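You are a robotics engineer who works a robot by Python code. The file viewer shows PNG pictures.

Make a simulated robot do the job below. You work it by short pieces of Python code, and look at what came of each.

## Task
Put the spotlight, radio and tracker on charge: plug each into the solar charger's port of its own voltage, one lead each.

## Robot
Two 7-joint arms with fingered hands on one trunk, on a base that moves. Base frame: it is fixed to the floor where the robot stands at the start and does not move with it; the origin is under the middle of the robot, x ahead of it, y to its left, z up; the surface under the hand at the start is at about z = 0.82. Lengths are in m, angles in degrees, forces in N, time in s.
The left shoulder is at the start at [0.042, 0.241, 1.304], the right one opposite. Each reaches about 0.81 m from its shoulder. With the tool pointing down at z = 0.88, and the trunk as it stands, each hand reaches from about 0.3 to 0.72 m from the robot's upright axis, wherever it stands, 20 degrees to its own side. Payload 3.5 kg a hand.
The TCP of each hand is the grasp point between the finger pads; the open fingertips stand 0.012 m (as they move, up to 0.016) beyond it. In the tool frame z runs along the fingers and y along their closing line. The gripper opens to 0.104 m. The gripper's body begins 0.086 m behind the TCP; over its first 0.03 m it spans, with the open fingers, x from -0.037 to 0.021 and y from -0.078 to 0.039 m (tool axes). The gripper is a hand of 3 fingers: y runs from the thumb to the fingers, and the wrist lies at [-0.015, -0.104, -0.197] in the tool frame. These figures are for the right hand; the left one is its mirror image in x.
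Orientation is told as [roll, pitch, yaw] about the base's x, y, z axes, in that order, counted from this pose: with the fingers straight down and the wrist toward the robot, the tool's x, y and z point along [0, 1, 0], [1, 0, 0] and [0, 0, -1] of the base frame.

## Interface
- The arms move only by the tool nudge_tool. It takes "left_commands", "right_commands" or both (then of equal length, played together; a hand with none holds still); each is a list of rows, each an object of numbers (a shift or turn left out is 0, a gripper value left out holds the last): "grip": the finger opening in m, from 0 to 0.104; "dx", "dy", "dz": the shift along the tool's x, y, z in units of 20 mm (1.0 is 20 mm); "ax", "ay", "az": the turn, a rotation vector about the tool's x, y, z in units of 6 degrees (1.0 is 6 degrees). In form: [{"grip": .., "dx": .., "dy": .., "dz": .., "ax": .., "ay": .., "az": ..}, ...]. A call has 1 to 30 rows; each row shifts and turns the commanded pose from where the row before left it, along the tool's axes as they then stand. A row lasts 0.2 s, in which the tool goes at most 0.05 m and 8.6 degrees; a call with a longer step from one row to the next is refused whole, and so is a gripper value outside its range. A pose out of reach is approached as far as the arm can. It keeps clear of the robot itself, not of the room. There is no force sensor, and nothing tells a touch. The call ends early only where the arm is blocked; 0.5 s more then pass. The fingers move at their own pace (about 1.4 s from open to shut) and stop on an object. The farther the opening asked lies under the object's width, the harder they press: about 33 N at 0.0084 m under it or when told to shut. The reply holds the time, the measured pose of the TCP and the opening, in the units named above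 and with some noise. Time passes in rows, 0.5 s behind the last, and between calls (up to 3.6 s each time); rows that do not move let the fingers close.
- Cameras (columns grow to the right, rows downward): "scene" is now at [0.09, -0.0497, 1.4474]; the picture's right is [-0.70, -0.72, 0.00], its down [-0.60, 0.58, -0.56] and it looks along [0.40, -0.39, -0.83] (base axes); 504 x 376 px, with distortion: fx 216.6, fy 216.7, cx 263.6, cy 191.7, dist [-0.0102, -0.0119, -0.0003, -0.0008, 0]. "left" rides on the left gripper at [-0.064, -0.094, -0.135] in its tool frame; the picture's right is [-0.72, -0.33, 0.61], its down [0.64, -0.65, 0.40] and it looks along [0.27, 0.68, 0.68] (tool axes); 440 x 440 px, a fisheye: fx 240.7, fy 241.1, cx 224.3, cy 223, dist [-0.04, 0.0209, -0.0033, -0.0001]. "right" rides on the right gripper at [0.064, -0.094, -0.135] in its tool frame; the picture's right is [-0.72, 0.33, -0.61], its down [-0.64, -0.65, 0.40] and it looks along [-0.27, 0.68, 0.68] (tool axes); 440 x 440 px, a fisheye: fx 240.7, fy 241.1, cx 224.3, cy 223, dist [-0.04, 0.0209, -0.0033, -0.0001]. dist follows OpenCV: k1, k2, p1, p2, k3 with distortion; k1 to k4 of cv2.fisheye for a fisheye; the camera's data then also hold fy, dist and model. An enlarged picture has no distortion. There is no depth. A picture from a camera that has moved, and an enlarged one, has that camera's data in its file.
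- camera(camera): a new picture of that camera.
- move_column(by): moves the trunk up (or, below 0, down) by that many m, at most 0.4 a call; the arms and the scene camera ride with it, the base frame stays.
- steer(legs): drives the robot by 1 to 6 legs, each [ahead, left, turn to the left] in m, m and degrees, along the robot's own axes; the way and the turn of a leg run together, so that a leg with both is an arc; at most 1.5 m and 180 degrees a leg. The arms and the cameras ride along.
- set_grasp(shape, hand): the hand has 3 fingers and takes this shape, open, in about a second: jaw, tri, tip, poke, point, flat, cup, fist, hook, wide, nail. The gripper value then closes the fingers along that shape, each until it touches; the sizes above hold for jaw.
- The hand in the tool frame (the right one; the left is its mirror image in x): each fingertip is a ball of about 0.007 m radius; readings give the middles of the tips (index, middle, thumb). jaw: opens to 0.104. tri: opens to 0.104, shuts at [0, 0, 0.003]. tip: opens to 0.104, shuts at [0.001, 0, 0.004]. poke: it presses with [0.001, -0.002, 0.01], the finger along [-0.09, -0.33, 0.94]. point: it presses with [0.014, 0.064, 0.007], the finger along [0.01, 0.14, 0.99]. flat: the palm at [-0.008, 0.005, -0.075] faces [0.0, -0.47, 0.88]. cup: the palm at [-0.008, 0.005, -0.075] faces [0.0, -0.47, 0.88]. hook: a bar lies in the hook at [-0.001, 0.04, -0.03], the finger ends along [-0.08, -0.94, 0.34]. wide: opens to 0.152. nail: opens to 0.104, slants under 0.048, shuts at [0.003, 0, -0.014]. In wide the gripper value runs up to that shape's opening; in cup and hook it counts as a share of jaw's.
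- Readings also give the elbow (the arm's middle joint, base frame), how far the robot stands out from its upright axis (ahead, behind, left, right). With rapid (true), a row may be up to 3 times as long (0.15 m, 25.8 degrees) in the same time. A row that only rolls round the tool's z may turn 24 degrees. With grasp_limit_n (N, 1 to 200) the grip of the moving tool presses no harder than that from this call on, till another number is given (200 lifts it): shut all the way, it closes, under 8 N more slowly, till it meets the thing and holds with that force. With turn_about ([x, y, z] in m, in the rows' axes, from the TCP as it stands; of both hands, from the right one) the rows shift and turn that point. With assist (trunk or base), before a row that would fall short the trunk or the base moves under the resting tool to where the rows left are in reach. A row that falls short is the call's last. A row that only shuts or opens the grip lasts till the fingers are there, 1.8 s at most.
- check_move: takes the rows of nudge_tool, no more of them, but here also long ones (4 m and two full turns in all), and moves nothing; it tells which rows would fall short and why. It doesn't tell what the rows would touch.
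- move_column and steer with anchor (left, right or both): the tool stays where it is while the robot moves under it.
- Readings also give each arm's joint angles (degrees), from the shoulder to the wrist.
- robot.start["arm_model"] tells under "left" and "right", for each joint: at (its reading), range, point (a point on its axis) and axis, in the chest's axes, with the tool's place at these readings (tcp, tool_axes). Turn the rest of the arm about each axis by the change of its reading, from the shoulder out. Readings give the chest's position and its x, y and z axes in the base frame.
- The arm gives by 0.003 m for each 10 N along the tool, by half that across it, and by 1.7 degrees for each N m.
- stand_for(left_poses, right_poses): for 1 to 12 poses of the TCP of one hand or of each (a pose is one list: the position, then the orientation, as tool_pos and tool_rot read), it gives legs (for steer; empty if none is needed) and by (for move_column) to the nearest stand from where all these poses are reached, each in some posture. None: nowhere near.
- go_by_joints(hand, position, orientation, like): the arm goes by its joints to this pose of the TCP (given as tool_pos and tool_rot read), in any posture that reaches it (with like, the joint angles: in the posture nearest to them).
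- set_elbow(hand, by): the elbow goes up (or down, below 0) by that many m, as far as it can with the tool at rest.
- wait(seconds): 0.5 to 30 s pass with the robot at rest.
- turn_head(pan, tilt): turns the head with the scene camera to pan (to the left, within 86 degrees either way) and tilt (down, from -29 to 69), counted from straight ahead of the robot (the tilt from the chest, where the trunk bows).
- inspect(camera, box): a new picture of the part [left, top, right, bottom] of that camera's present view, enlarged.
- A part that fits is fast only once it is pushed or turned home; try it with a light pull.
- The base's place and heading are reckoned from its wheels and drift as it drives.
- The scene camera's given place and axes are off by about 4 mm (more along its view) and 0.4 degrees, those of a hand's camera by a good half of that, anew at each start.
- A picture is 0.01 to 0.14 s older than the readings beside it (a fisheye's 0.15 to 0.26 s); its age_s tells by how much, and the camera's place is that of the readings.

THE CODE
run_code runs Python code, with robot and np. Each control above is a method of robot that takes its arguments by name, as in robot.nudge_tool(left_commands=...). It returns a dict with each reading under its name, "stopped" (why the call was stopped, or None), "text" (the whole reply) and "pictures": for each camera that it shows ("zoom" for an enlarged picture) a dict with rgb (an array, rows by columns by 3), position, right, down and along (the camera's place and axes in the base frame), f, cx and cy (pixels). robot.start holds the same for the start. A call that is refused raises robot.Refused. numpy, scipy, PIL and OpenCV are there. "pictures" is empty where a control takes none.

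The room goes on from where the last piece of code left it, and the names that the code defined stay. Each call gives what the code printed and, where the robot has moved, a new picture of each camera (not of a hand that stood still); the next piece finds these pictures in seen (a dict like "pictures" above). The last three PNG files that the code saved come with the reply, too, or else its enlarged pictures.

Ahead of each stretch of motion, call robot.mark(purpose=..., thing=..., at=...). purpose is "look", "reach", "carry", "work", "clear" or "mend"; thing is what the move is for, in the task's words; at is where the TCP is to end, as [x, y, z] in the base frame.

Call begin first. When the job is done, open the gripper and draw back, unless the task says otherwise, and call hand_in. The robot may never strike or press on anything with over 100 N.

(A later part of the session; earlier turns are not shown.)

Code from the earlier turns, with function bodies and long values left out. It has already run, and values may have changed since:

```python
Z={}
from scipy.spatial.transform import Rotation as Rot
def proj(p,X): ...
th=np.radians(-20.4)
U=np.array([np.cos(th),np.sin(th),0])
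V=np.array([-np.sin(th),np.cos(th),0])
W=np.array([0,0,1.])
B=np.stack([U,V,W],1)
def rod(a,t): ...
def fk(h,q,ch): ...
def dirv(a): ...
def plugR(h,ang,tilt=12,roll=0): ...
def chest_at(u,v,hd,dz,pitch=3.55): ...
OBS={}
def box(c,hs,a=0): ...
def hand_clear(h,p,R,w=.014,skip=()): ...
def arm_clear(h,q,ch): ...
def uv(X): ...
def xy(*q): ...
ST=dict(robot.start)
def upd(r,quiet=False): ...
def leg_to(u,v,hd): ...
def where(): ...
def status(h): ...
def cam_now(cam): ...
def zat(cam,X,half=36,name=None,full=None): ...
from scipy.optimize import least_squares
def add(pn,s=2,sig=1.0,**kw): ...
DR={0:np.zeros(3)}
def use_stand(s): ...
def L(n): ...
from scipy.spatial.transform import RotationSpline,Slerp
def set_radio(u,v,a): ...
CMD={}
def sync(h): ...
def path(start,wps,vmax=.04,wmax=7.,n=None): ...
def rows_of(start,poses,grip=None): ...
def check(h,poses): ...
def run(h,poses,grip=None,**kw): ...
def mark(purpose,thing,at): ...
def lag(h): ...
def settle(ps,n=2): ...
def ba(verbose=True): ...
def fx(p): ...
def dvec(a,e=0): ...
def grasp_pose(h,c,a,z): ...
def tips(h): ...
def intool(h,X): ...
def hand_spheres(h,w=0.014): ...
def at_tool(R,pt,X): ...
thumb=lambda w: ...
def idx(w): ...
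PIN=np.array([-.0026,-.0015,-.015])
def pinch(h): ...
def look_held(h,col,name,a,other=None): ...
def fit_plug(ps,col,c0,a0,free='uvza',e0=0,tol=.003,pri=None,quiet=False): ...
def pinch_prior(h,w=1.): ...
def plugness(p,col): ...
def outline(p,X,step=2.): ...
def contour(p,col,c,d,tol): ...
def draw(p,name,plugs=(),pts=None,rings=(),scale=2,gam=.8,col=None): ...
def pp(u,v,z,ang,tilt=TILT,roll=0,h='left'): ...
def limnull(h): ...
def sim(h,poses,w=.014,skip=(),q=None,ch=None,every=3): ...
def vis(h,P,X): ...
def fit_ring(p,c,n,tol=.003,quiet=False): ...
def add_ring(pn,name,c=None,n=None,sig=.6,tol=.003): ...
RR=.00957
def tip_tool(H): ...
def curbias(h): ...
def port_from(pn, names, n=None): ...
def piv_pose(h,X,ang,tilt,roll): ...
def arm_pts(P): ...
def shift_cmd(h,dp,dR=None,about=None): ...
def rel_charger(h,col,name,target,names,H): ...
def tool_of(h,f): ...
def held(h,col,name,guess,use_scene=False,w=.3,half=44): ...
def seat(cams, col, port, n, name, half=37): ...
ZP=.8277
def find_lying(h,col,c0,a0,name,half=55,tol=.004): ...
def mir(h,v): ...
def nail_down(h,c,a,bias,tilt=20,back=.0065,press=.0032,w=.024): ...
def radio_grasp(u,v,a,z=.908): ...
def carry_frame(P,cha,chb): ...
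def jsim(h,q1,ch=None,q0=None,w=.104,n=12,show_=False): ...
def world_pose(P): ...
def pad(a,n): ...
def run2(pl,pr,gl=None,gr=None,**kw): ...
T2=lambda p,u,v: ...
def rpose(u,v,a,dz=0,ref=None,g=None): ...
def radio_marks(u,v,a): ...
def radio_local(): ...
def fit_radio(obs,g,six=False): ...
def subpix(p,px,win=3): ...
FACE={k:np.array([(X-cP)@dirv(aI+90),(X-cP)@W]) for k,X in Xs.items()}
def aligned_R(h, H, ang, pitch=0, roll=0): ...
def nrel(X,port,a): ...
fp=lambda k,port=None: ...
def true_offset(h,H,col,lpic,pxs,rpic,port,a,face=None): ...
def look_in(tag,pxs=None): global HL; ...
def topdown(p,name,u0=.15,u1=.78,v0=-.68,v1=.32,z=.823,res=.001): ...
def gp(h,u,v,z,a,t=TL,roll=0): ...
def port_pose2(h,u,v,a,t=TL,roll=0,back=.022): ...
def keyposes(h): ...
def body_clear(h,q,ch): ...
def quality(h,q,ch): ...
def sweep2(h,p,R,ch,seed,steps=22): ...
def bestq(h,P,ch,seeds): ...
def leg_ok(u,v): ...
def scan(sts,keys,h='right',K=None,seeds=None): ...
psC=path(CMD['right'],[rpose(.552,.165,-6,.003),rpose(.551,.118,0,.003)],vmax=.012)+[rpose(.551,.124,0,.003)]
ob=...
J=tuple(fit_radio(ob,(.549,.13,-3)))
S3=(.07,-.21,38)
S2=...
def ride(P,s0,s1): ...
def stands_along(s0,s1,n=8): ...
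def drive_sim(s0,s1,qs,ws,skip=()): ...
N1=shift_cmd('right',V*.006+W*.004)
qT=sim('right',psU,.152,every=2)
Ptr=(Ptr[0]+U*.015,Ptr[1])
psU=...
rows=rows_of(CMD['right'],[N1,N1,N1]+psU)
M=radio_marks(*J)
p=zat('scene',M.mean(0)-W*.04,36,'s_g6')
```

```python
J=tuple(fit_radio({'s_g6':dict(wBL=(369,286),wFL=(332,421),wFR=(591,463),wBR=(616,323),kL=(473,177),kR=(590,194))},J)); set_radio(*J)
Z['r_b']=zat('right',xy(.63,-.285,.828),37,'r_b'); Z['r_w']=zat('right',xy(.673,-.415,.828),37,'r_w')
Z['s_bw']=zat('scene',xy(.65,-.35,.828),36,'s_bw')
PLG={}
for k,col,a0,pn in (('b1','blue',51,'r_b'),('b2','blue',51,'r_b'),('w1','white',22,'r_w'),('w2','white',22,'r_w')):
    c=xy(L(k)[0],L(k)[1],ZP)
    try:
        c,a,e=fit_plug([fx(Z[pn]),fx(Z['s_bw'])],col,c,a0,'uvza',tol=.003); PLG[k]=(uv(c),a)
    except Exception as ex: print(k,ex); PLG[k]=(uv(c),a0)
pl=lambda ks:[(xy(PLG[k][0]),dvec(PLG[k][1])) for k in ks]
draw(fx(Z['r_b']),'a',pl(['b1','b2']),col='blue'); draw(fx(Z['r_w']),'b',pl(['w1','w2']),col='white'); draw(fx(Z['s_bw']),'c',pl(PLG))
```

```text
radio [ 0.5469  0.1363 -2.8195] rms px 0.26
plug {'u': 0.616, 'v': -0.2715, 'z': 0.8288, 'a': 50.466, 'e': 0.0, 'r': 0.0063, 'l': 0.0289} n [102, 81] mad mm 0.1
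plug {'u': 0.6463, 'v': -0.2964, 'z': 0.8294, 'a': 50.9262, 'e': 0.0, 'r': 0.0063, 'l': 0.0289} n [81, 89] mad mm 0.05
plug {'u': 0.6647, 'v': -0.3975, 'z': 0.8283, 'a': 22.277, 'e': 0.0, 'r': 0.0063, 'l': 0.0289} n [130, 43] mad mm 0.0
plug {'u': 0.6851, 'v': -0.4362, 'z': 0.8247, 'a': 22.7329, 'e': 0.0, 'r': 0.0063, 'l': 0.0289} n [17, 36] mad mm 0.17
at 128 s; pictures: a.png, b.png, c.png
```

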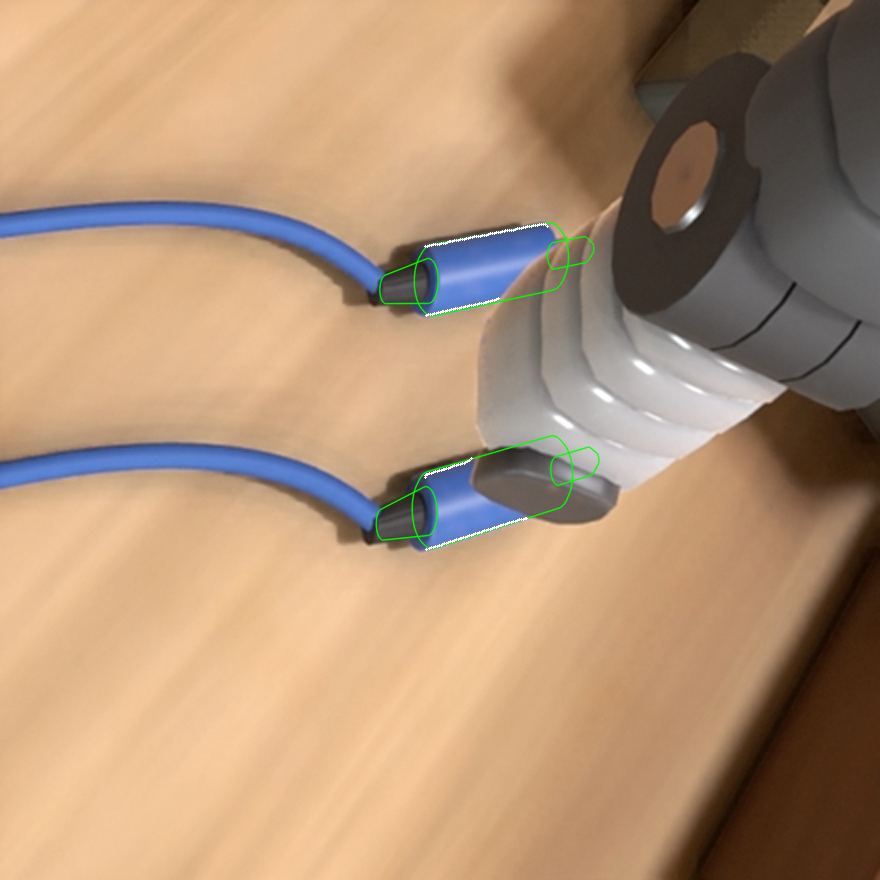

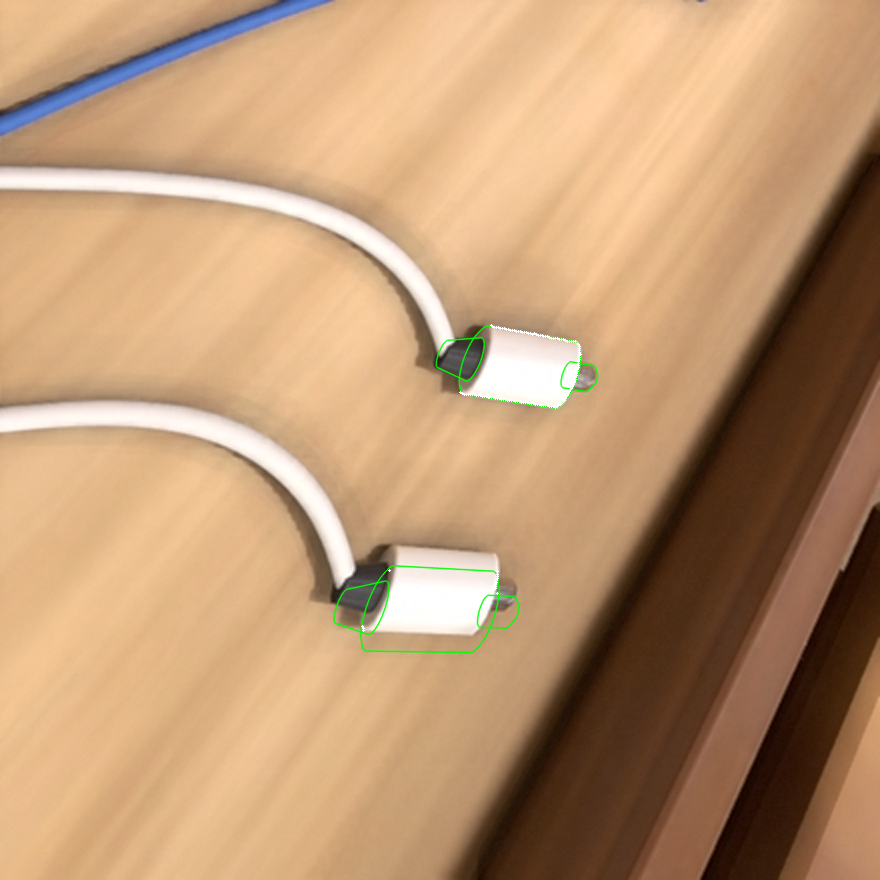

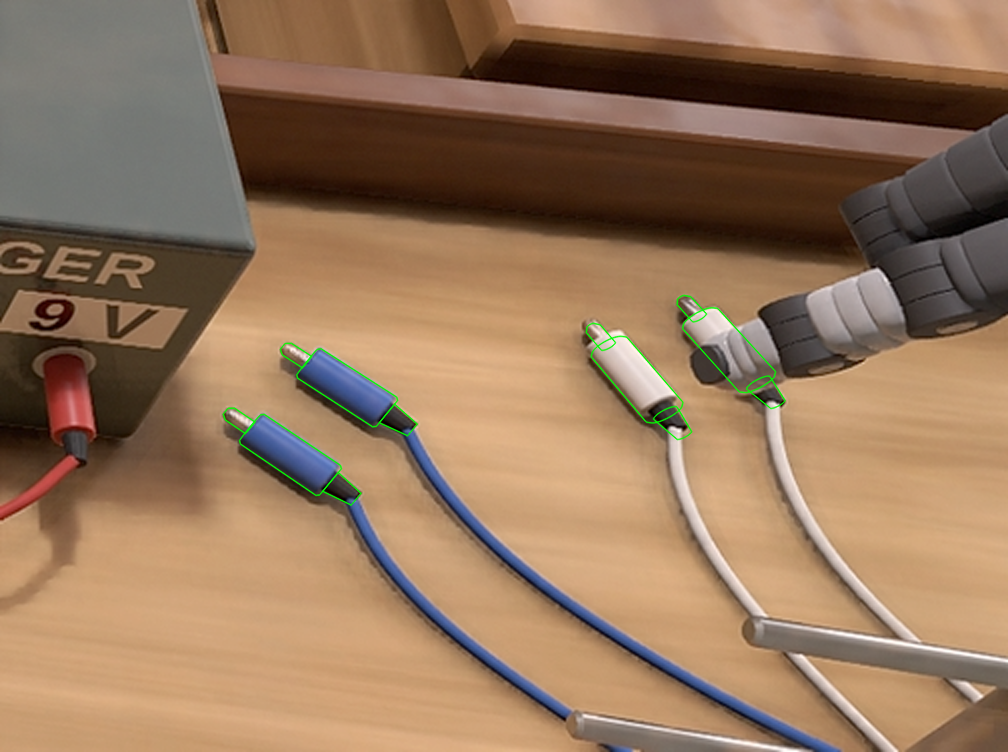

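```python
lg=leg_to(*S3); print(lg)
mark('reach','blue lead plug',ride(CMD['right'],S2,S3)[0])
r=upd(robot.steer(legs=[lg])); STAND=3; DR[3]=DR[2].copy(); use_stand(3); where()
r=upd(robot.turn_head(pan=-42,tilt=52)); sync('left'); sync('right'); status('right'); status('left')
```

```text
[-0.08921627559794822, -0.26345105888223, 32.567527226609506]
base [ 0.0727 -0.217 ] 37.7 chest z 1.3072
right uvz [ 0.6377 -0.2827  1.0691] rot [-7.8, -0.1, 117.6] w 0.1039 q [ 104.    75.8 -110.4   86.9  -48.4   75.7   79.2] elb [ 0.5054 -0.5471  1.313 ] (0.1852, 'yagi', 20)
left uvz [0.1961 0.2061 0.9822] rot [35.1, 0.0, -82.7] w 0.0261 q [  9.1  81.2 -34.4 125.7  97.6 -29.3 -91.9] elb [-0.2034  0.2459  1.2461] (0.2718, 'lamp', 0)
at 132 s; pictures: scene, right, left
```

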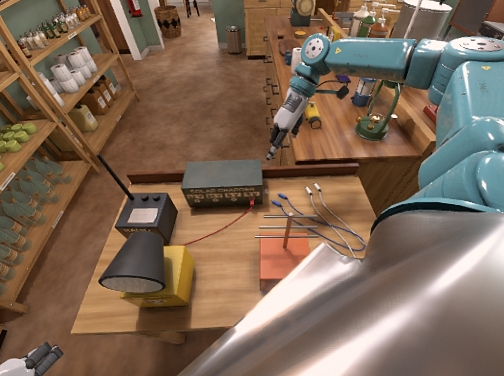

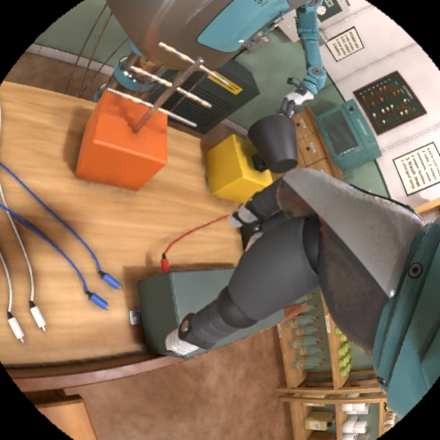

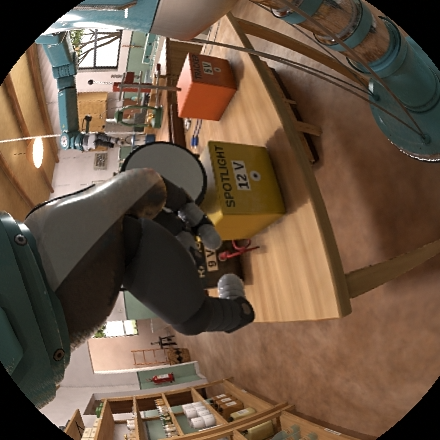

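```python
Z['s3p']=zat('scene',xy(.617,-.09,.875),36,'s3p')
for k in ('p24','p5'):
    c,r_,px=fit_ring(Z['s3p'],xy(L(k)),U,.007)
draw(fx(Z['s3p']),'a',rings=[(xy(L(k)),U,RR) for k in ('p12','p24','p5','p9')],gam=.7)
Z['l3S']=zat('left',xy(.305,.054,.88),45,'l3S'); draw(fx(Z['l3S']),'b',rings=[(xy(.305,.054,.864),U,RR)],gam=.9)
Z['l3T']=zat('left',xy(.323,-.262,.88),37,'l3T'); draw(fx(Z['l3T']),'c',rings=[(xy(L('pT')),dirv(-3.5),RR)],gam=.9)
```

```text
ring [ 0.6175 -0.0668  0.8616] r 9.55 mad 0.09 90
ring [ 0.6172 -0.1287  0.8614] r 9.6 mad 0.064 90
at 132 s; pictures: a.png, b.png, c.png
```

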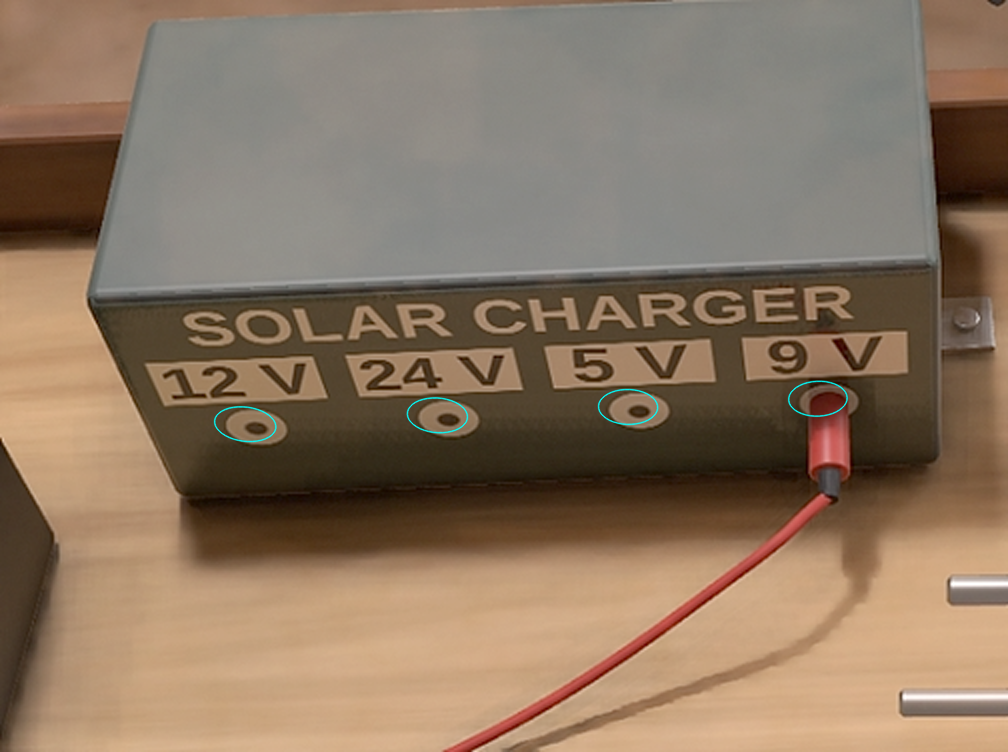

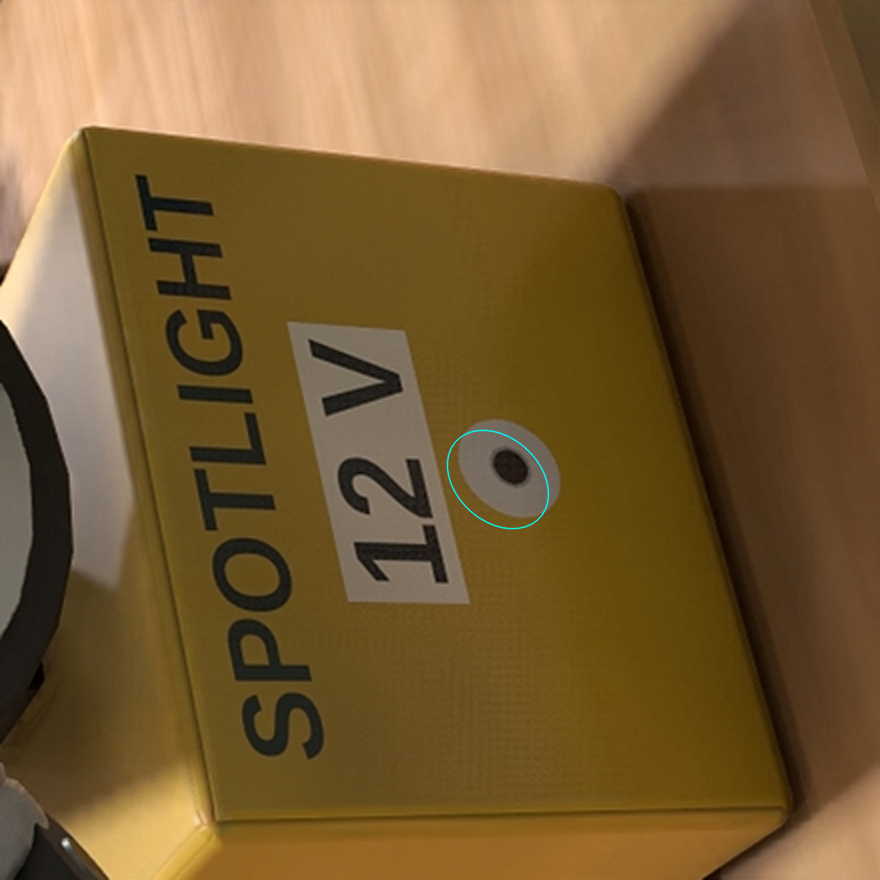

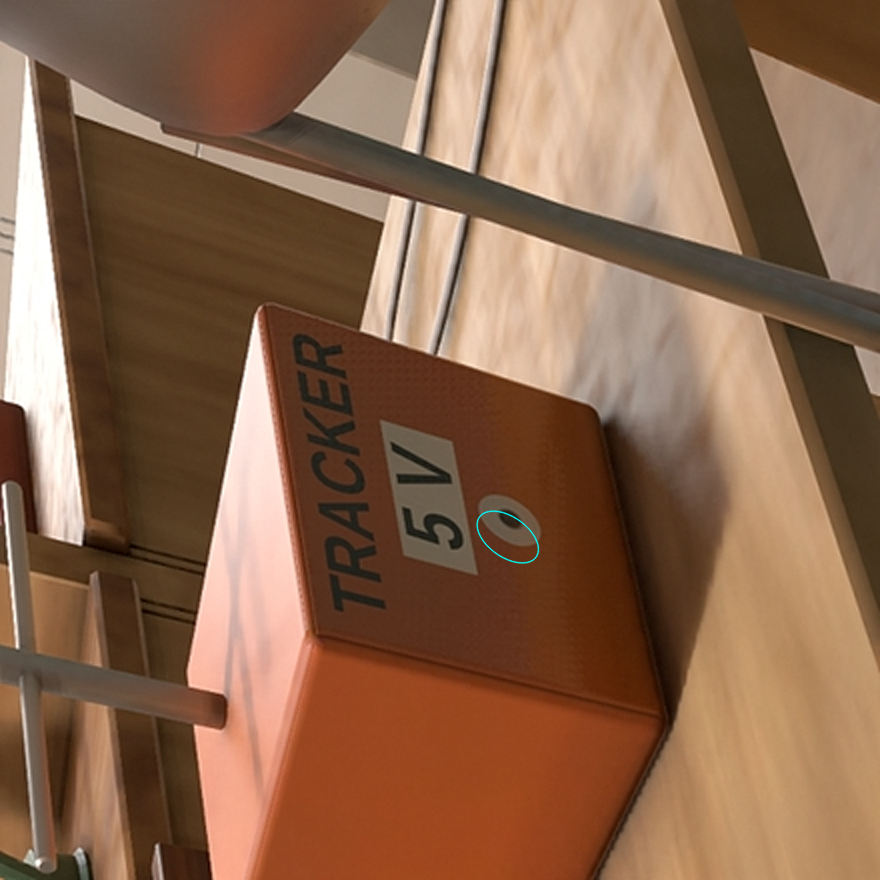

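```python
for k in ('p12','p24','p5'): add_ring('s3p',k,tol=.007)
add_ring('s_12','p12'); add_ring('s_12','p24')
add('l3T',pT=(510,520.5))
Z['r3b']=zat('right',xy(.63,-.285,.828),45,'r3b'); Z['s3b']=zat('scene',xy(.65,-.35,.828),36,'s3b'); Z['r3w']=zat('right',xy(.673,-.415,.828),40,'r3w')
ba()
def fit_label(pn,px,port0,a0,z=.8635,win=3):
    P=subpix(Z[pn],list(px.values()),win); q=fx(Z[pn])
    pts=lambda y:np.array([xy(y[0],y[1],y[2])+dirv(y[3]+90)*FACE[k][0]+W*FACE[k][1] for k in px])
    s=least_squares(lambda y:np.r_[(proj(q,pts(y))-P).ravel()/.25,(y[2]-z)/.0007],[*port0[:2],z,a0],x_scale=[.001,.001,.001,1]); print(pn,'port',s.x.round(4),'res',s.fun.round(1)); return s.x
FACE['o']=np.zeros(2)
yS=fit_label('l3S',dict(lTL=(347,601),lBL=(469,604),lTR=(287,322),lBR=(405,330)),(.305,.054),0)
yT=fit_label('l3T',dict(lTL=(402,555),lBL=(477,575),lTR=(380,421),lBR=(453,441)),(.323,-.262),-3.5,win=2)
print(proj(fx(Z['l3S']),xy(yS[:3]))*2+.5,proj(fx(Z['l3T']),xy(yT[:3]))*2+.5, L('pT'))
for k,col,pn in (('b1','blue','r3b'),('b2','blue','r3b'),('w1','white','r3w'),('w2','white','r3w')):
    c=xy(L(k)[0],L(k)[1],ZP) if k[0]=='b' else xy(*({'w1':(.6657,-.397),'w2':(.681,-.434)}[k]),ZP)
    c,a,e=fit_plug([fx(Z[pn]),fx(Z['s3b'])],col,c,PLG[k][1],'uvza',tol=.003); PLG[k]=(uv(c),a)
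draw(fx(Z['r3b']),'a',pl(['b1','b2']),col='blue'); draw(fx(Z['r3w']),'b',pl(['w1','w2']),col='white'); draw(fx(Z['s3b']),'c',pl(PLG))
```

```text
ring [ 0.6177 -0.0047  0.8621] r 9.49 mad 0.088 90
ring [ 0.6175 -0.0668  0.8616] r 9.55 mad 0.09 90
ring [ 0.6172 -0.1287  0.8614] r 9.6 mad 0.064 90
ring [ 0.6177 -0.0008  0.864 ] r 9.53 mad 0.075 90
ring [ 0.6175 -0.0628  0.8638] r 9.55 mad 0.088 90
scene [-0.7 -1.9 -3.9] [ 0.23 -0.15 -0.43] sd [1.2 1.2 1.3]
left [-0.6 -0.7 -0.5] [0.02 0.01 0.07] sd [0.6 0.7 1.1]
right [-1.6  1.  -0.5] [-0.05  0.13 -0.13] sd [0.8 0.6 1.2]
{0: (array([0., 0.]), 0.0), 1: (array([-0.0021,  0.0005]), 0.05), 2: (array([-0.002 ,  0.0001]), 0.03), 3: (array([0.0004, 0.0017]), 0.18)}
worst [(3.1, 'kR', 'right', 0.0), (2.8, 'kR', 'left', 4.7), (2.6, 'kL', 'right', 0.0), (2.2, 'kL', 'left', 4.7), (1.9, 'r1', 'left', 4.7)]
l3S port [ 0.3048  0.0559  0.8633 -0.1677] res [ 1.2 -0.  -0.5  0.6  0.2 -0.5 -1.  -0.1 -0.3]
l3T port [ 0.323  -0.2618  0.8635 -2.8849] res [ 0.9  0.1 -0.1  0.1 -0.2  0.1 -0.6 -0.3  0. ]
[505.5867 467.0555] [507.5437 519.2468] [ 0.3239 -0.2631  0.8622]
plug {'u': 0.6174, 'v': -0.2733, 'z': 0.8268, 'a': 50.8493, 'e': 0.0, 'r': 0.0063, 'l': 0.0289} n [161, 97] mad mm 0.01
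plug {'u': 0.6482, 'v': -0.2984, 'z': 0.8268, 'a': 50.8664, 'e': 0.0, 'r': 0.0063, 'l': 0.0289} n [176, 103] mad mm 0.01
plug {'u': 0.668, 'v': -0.3981, 'z': 0.8269, 'a': 22.355, 'e': 0.0, 'r': 0.0063, 'l': 0.0289} n [95, 85] mad mm 0.11
plug {'u': 0.6831, 'v': -0.4347, 'z': 0.8269, 'a': 22.3703, 'e': 0.0, 'r': 0.0063, 'l': 0.0289} n [116, 84] mad mm 0.09
at 132 s; pictures: a.png, b.png, c.png
```

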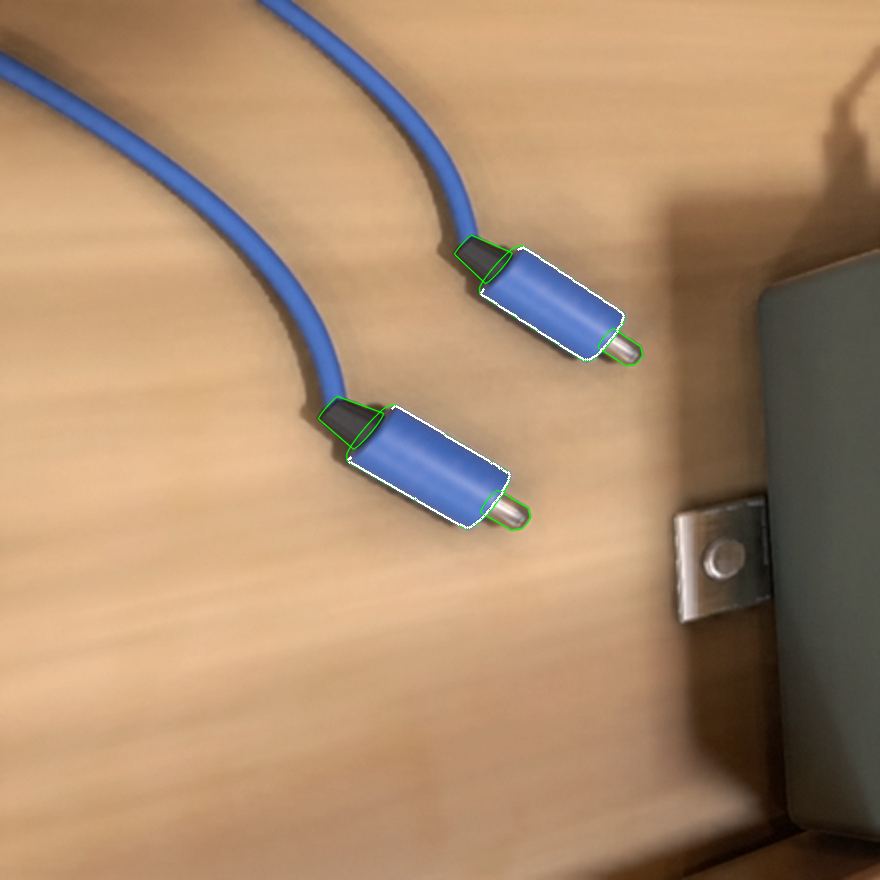

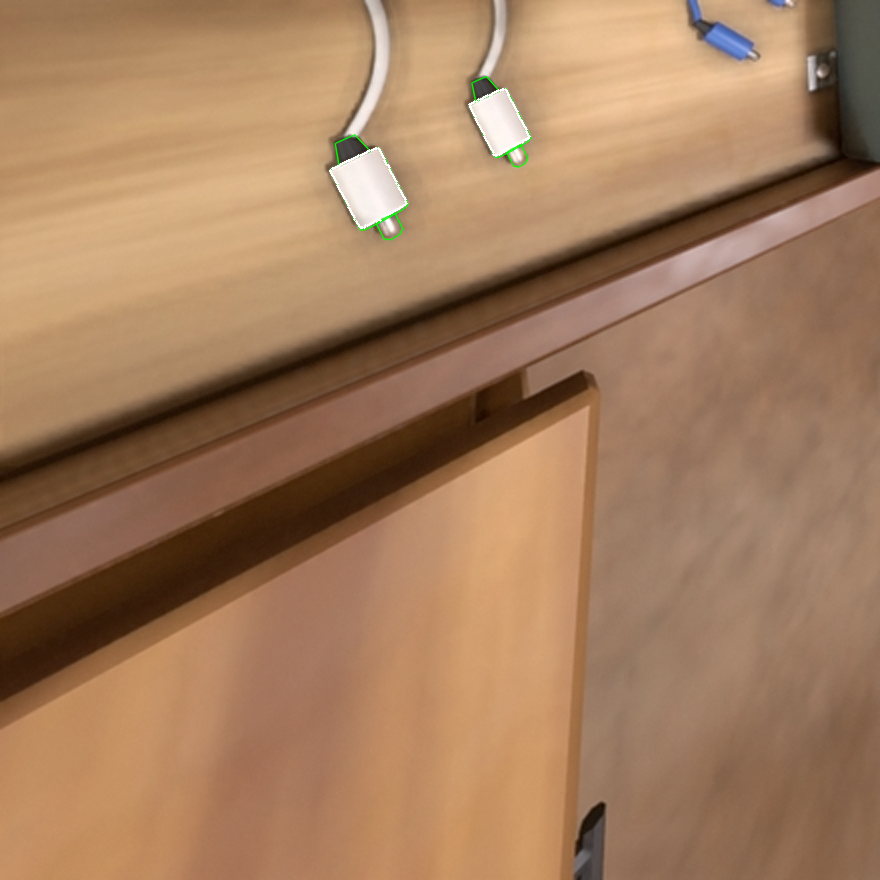

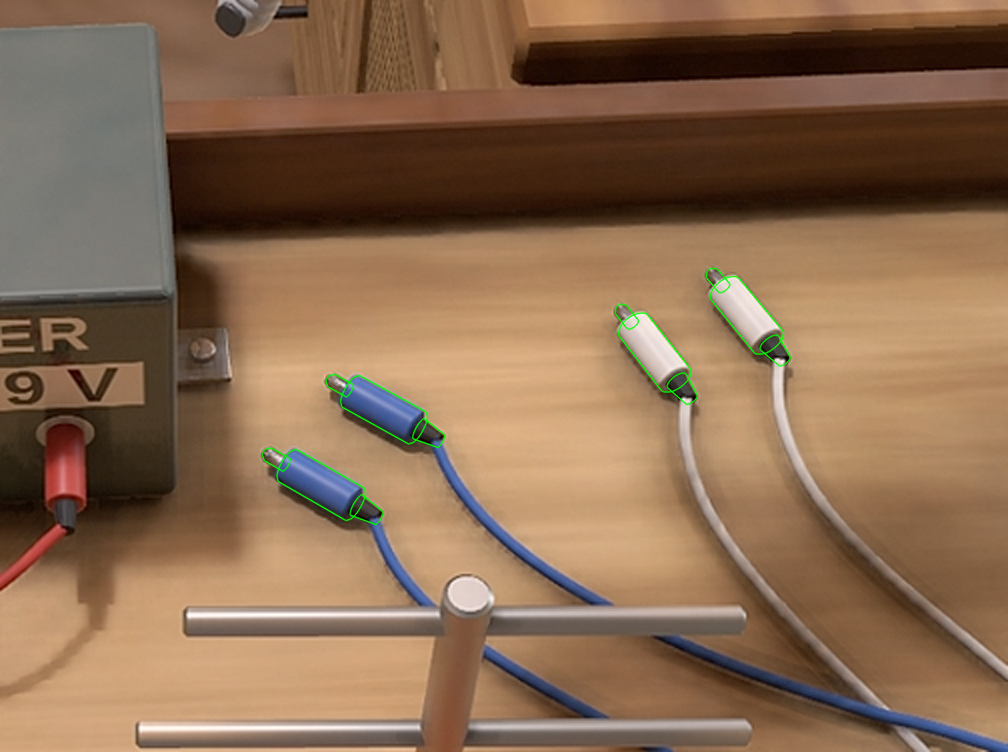

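```python
PORT={'S':yS,'T':yT}; OBS['trk']=box((.3835,-.265,.877),(.061,.064,.055),-2.9)
sync('right'); TP=27
cb=xy(*PLG['b2'][0][:2],ZP); ab=PLG['b2'][1]; db=dirv(ab); lb=dirv(ab+90)
Rb=plugR('right',ab,TP); IDX=np.array([.0005,.046,.004])
def idx_at(X,R): return at_tool(R,IDX,X)
X0=cb-db*.003+lb*.020; X0[2]=.8295
D0=idx_at(X0,Rb); D1=idx_at(X0-lb*.029,Rb)
psD=path(CMD['right'],[(D0[0]+W*.09,Rb),(D0[0]+W*.03,Rb)],vmax=.04); psD=psD[:-1]+[(D0[0]+W*z,Rb) for z in (.026,.014,.006,.003)]
print([round(uv(p)[2],3) for p,R in psD])
qq=sim('right',psD+[D0,D1],.078,skip=('table',),every=2); check('right',psD+[D0,D1])
```

```text
[np.float64(1.058), np.float64(1.024), np.float64(0.989), np.float64(0.952), np.float64(0.914), np.float64(0.876), np.float64(0.859), np.float64(0.847), np.float64(0.839), np.float64(0.836)]
0 [ 0.643 -0.284  1.058] [ 103.   77. -111.   87.  -48.   74.   76.] e 0.0 elb [ 0.51 -0.55  1.31] (0.1185, 'charger', 0) (0.1831, 'yagi', 20)
2 [ 0.66  -0.309  0.989] [  92.   79. -113.   83.  -41.   63.   54.] e 0.0 elb [ 0.5  -0.56  1.29] (0.0688, 'charger', 0) (0.1802, 'yagi', 19)
4 [ 0.666 -0.318  0.914] [  78.   75. -114.   75.  -25.   54.   29.] e 0.0 elb [ 0.5  -0.55  1.27] (0.0568, 'charger', 0) (0.1698, 'yagi', 19)
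6 [ 0.666 -0.318  0.859] [  68.   68. -113.   64.  -16.   53.   19.] e 0.0 elb [ 0.51 -0.52  1.24] (0.0343, 'rail', 9) (0.1465, 'rail', 0)
8 [ 0.666 -0.318  0.839] [  64.   65. -112.   59.  -13.   54.   15.] e 0.0 elb [ 0.51 -0.51  1.22] (0.0319, 'rail', 9) (0.1272, 'rail', 0)
10 [ 0.666 -0.318  0.833] [  63.   64. -112.   58.  -12.   54.   14.] e 0.0 elb [ 0.51 -0.5   1.22] (0.0319, 'rail', 9) (0.1214, 'rail', 0)
11 [ 0.688 -0.337  0.833] [  61.   60. -111.   46.  -10.   62.   12.] e 0.0 elb [ 0.52 -0.49  1.2 ] (0.0094, 'rail', 9) (0.1166, 'rail', 0)
rows 12 worst hand (0.0094, 'rail', 9, 11) arm (0.1166, 'rail', 0, 11) err 0.0 margin 33
check: every row is in reach
at 132 s; pictures: scene
```

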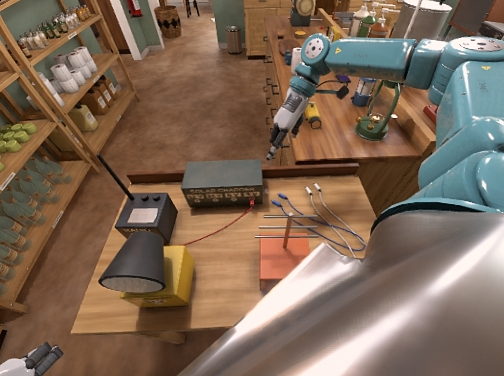

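```python
mark('reach','blue lead plug',D0[0])
r=run('right',settle(psD,1),grip=.078)
print(ST['right_fingertips']); T=tips('right'); print('index rel b2 (along,left,z)',nrel(T[0],cb,ab).round(1),uv(T).round(4))
Z['r4']=zat('right',cb+lb*.015,55,'r4'); draw(fx(Z['r4']),'a',pl(['b1','b2']),pts=T)
Z['s4']=zat('scene',cb+lb*.0,32,'s4'); draw(fx(Z['s4']),'b',pl(['b1','b2']),pts=T)
```

```text
right uvz [ 0.666  -0.3165  0.8375] rot [-27.1, 0.1, 120.3] w 0.0823 q [  63.5   64.5 -111.2   58.5  -13.5   54.1   15.2] elb [ 0.5128 -0.5059  1.2189] (0.1254, 'rail', 0)
  lag uvz mm [0.4 1.7 1.2] deg [ 0.01 -0.14  0.01]
[[0.0001, 0.0466, 0.0037], [-0.0082, -0.0031, -0.0471], [-0.0005, -0.0474, 0.0039]]
index rel b2 (along,left,z) [-1.2 21.4  6.4] [[ 0.6308 -0.2859  0.8341]
 [ 0.6594 -0.3294  0.8832]
 [ 0.7042 -0.3447  0.8343]]
at 134 s; pictures: scene, right, a.png, b.png
```

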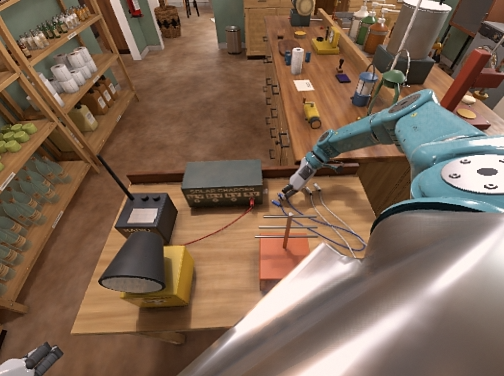

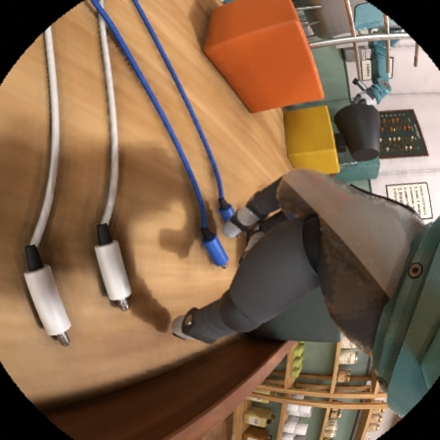

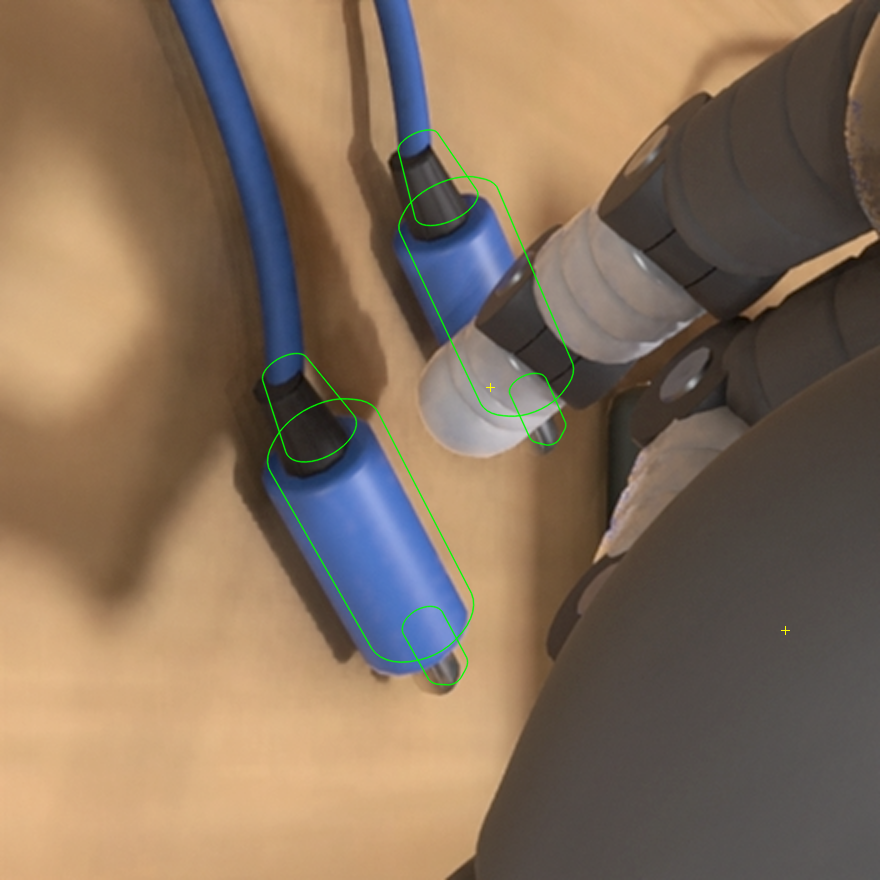

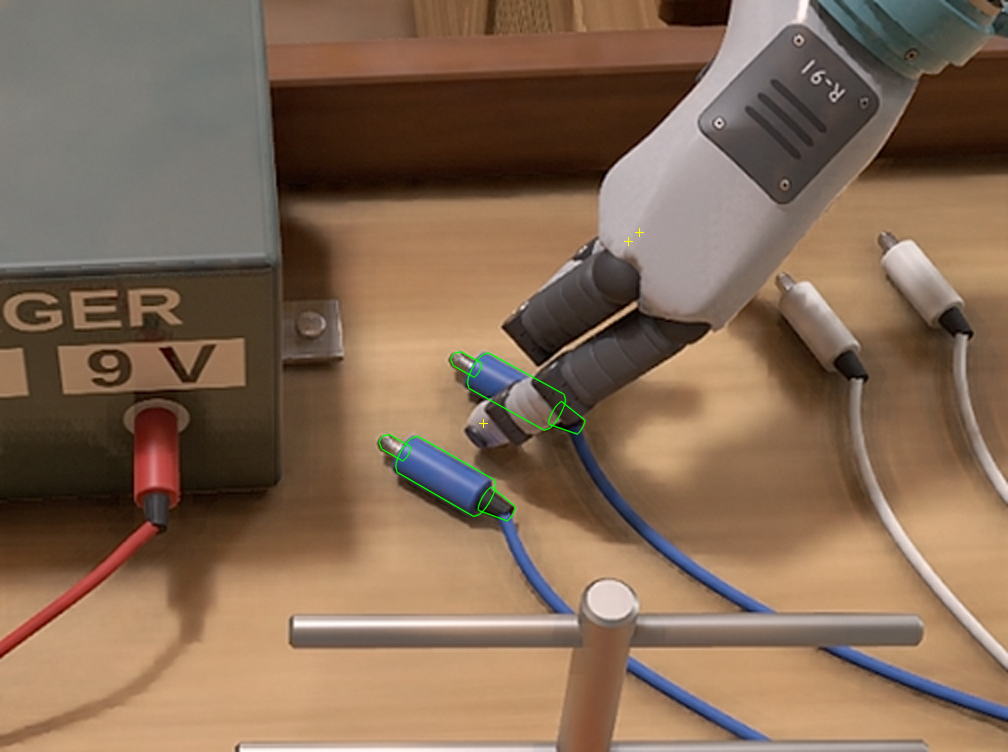

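```python
c_,a_,_=fit_plug([fx(Z['r4'])],'blue',cb,ab,'uvza',tol=.003); print('seen - known mm',nrel(c_,cb,ab).round(1))
c_,a_,_=fit_plug([fx(Z['r4'])],'blue',c_*[1,1,0]+W*ZP,ab,'uva',tol=.003); print('seen - known mm',nrel(c_,cb,ab).round(1))
Dz=W*(-.001)
ps=[(D0[0]+Dz-lb*.002,Rb)]+[(D0[0]+Dz-lb*d,Rb) for d in (.007,.013,.019,.024,.0275)]
mark('work','blue lead plug, drawn clear of its twin',ps[-1][0])
r=run('right',settle(ps,2))
T=tips('right'); print('index rel b2 old',nrel(T[0],cb,ab).round(1))
c2,a2,bs=find_lying('right','blue',cb-lb*.02,ab,'5'); print('moved',nrel(c2,cb,ab).round(1))
Z['s5']=zat('scene',cb,32,'s5'); draw(fx(Z['s5']),'b',pl(['b1'])+[(c2,dvec(a2))],pts=T)
```

```text
plug {'u': 0.6496, 'v': -0.2966, 'z': 0.8251, 'a': 50.985, 'e': 0.0, 'r': 0.0063, 'l': 0.0289} n [157] mad mm 0.01
seen - known mm [ 2.3  0.  -2.6]
plug {'u': 0.6497, 'v': -0.3012, 'z': 0.8277, 'a': 51.7624, 'e': 0.0, 'r': 0.0063, 'l': 0.0289} n [160] mad mm 0.12
seen - known mm [-1.2 -2.9  0. ]
right uvz [ 0.6864 -0.3339  0.8329] rot [-27.1, 0.1, 120.4] w 0.0823 q [  60.5   60.4 -109.5   46.1  -11.3   62.    12.4] elb [ 0.5161 -0.4878  1.2016] (0.1162, 'rail', 0)
  lag uvz mm [-0.5  1.6  0.6] deg [ 0.01 -0.14  0.11]
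index rel b2 old [-1.9 -5.5  1.8]
lying: inliers 158 [ 0.6644 -0.3148  0.8277] head 46.9 | by size [ 0.6643 -0.3138  0.8271] 46.7 | pic-cmd mm [-1.  -1.   0.4]
moved [ -2.5 -22.9   0. ]
at 136 s; pictures: scene, right, a.png, b.png
```

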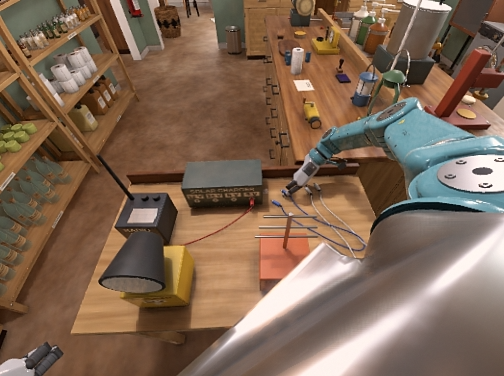

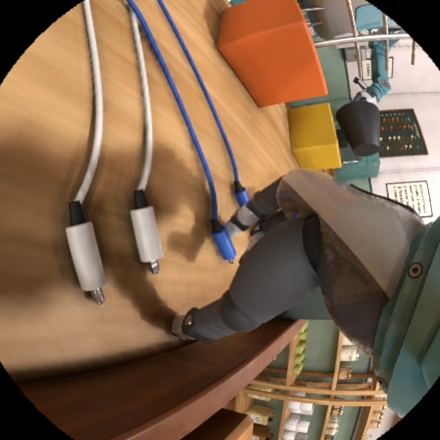

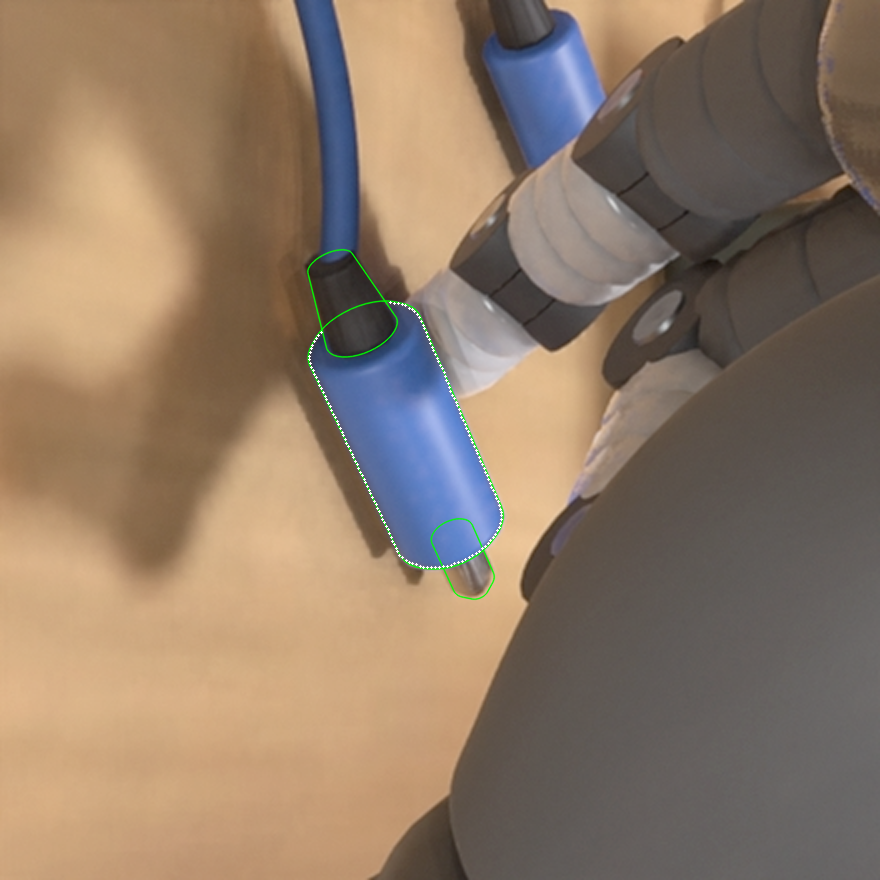

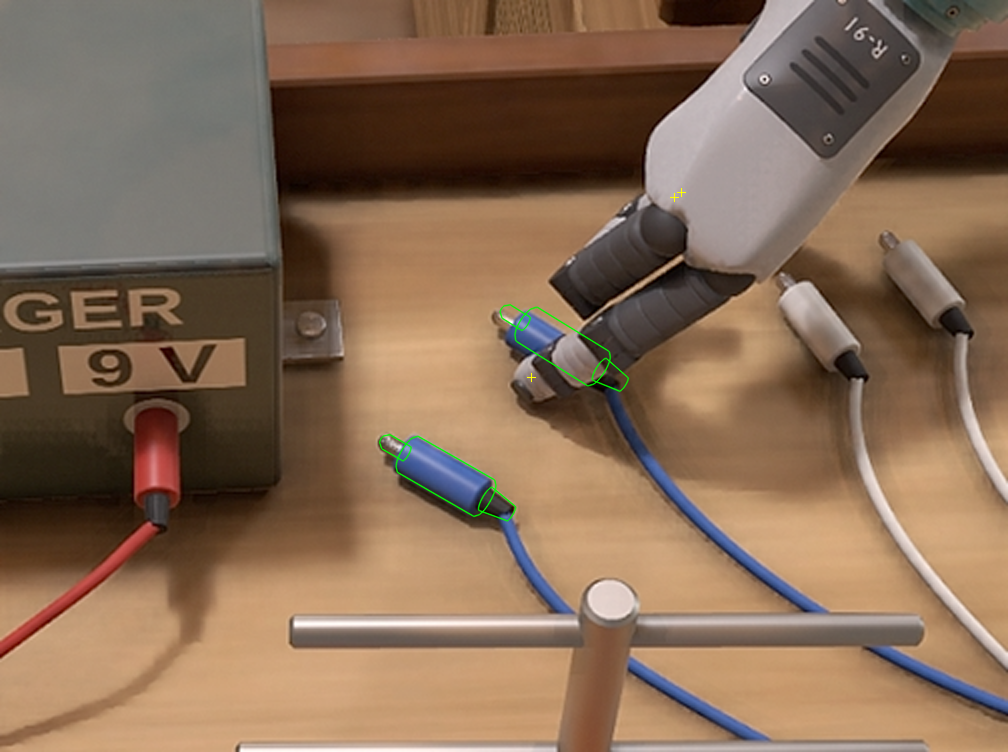

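```python
def pic_tool(h,pn):
    f=cam_now(h); return tool_of(h,f)
pT_,RT_=pic_tool('right',None); print((pT_-CMD['right'][0])@B*1000)
t=(c2-pT_)@RT_; dt=dvec(a2)@RT_; print('plug in tool',t,dt); ix=np.array(ST['right_fingertips'][0]); o=(ix-t)-dt*((ix-t)@dt); print('tip to axis',o*1000,np.linalg.norm(o)*1000,'along',(ix-t)@dt*1000)
Tp=np.array(ST['right_fingertips'])@RT_.T+pT_
Z['r5b']=zat('right',Tp[2],45,'r5b'); q=fx(Z['r5b']); 
def ball(q,X,r=.007):
    n=X-q['position']; n/=np.linalg.norm(n); return (X,n,r)
draw(fx(Z['r5']),'a',[(c2,dvec(a2))],rings=[ball(q,Tp[0])]); draw(q,'b',rings=[ball(q,Tp[2])])
c_s,a_s,_=fit_plug([fx(Z['s5'])],'blue',c2+lb*.003,a2,'uv',tol=.003)
```

```text
[-0.9656 -1.068   0.3964]
plug in tool [-0.0007  0.0305  0.006 ] [-0.89   -0.0669  0.4511]
tip to axis [-1.7089 15.8986 -1.0126] 16.02223264940977 along -2.767801570450729
plug {'u': 0.6631, 'v': -0.3117, 'z': 0.8277, 'a': 46.8824, 'e': 0.0, 'r': 0.0063, 'l': 0.0289} n [54] mad mm 0.03
at 136 s; pictures: a.png, b.png
```

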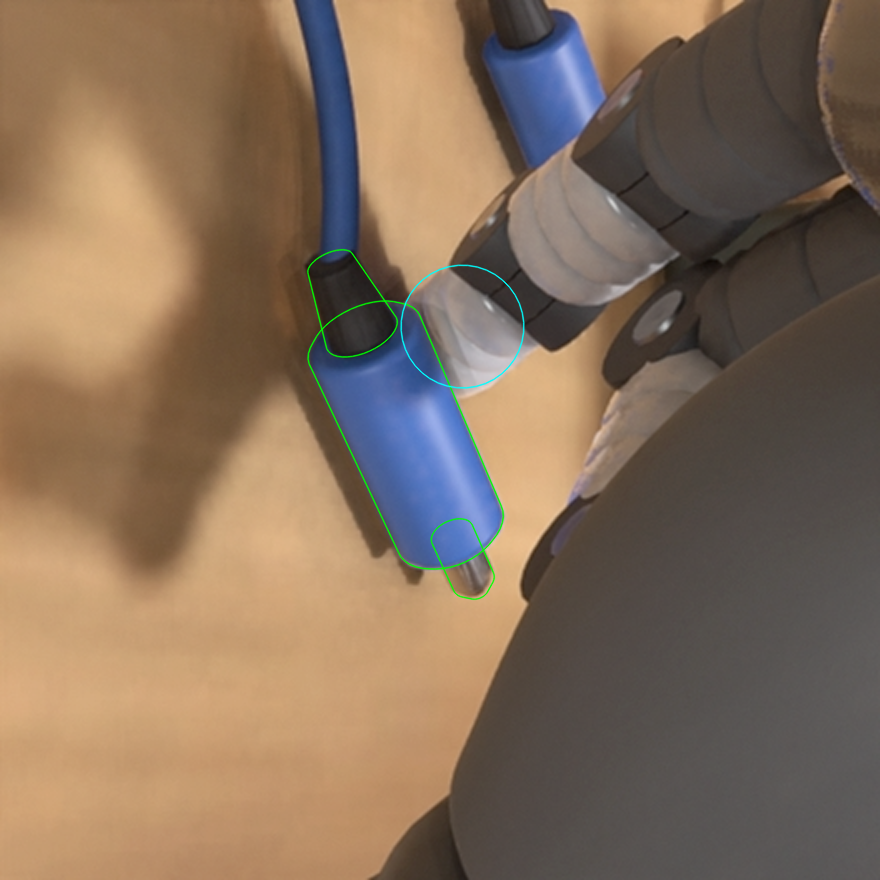

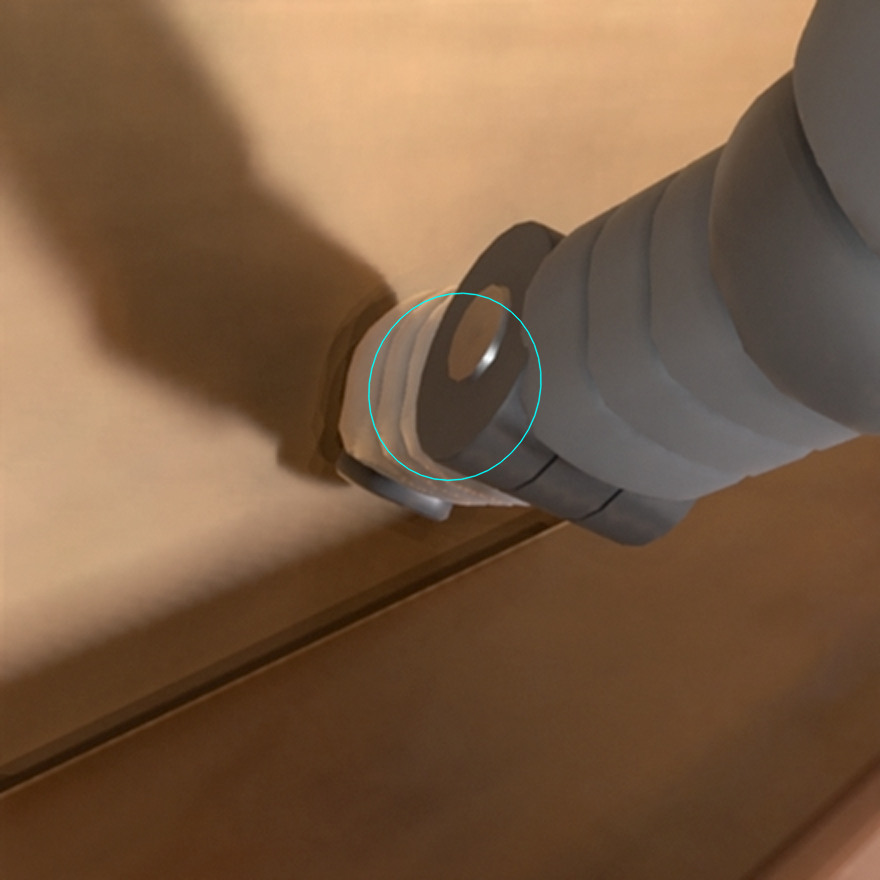

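```python
cb2=xy(.6637,-.313,ZP); ab2=46.8; BR=B@np.array([-.0005,.0003,.0012])
def nailG(h,c,a,bias,tilt=TP,back=.0075,press=.0032):
    Rn=plugR(h,a,tilt); X=c-dirv(a)*back; X[2]=ZP-press
    return at_tool(Rn,mir(h,PIN),X-bias-Rn[:,1]*.001)
G=nailG('right',cb2,ab2,BR); Hh=(G[0]+W*.022,G[1]); print((Hh[0]-CMD['right'][0])@np.stack([dirv(ab2),dirv(ab2+90),W],1))
c0=CMD['right']; sl=Slerp([0,1],Rot.from_matrix([c0[1],Hh[1]]))
ps=[(c0[0]+(Hh[0]-c0[0])*f+W*z,sl(f).as_matrix()) for f,z in ((.15,.003),(.45,.005),(.75,.004),(.95,.001),(1,0))]
mark('reach','blue lead plug',G[0])
r=run('right',settle(ps,2),grip=[.078,.062,.046,.03,.024,.024,.024])
print(ST['right_fingertips'])
c3,a3,bs=find_lying('right','blue',cb2,ab2,'6')
Z['s6']=zat('scene',cb,32,'s6'); draw(fx(Z['s6']),'b',pl(['b1'])+[(c3,dvec(a3))],pts=tips('right'))
```

```text
[0.0023 0.0323 0.0008]
right uvz [ 0.6654 -0.3125  0.834 ] rot [-26.7, -0.1, 116.3] w 0.0254 q [  62.6   65.2 -110.    61.3  -12.9   49.8   17.9] elb [ 0.5106 -0.5124  1.2226] (0.125, 'rail', 0)
  lag uvz mm [ 0.5 -0.8  0.9] deg [-0.15  0.28  0.08]
[[0.0026, 0.0165, -0.0151], [-0.009, -0.0043, -0.0481], [0.0022, -0.0199, -0.0157]]
lying: inliers 127 [ 0.6641 -0.312   0.8277] head 46.9 | by size [ 0.6641 -0.3133  0.8287] 46.7 | pic-cmd mm [-0.  -0.8  2.1]
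at 138 s; pictures: scene, right, a.png, b.png
```

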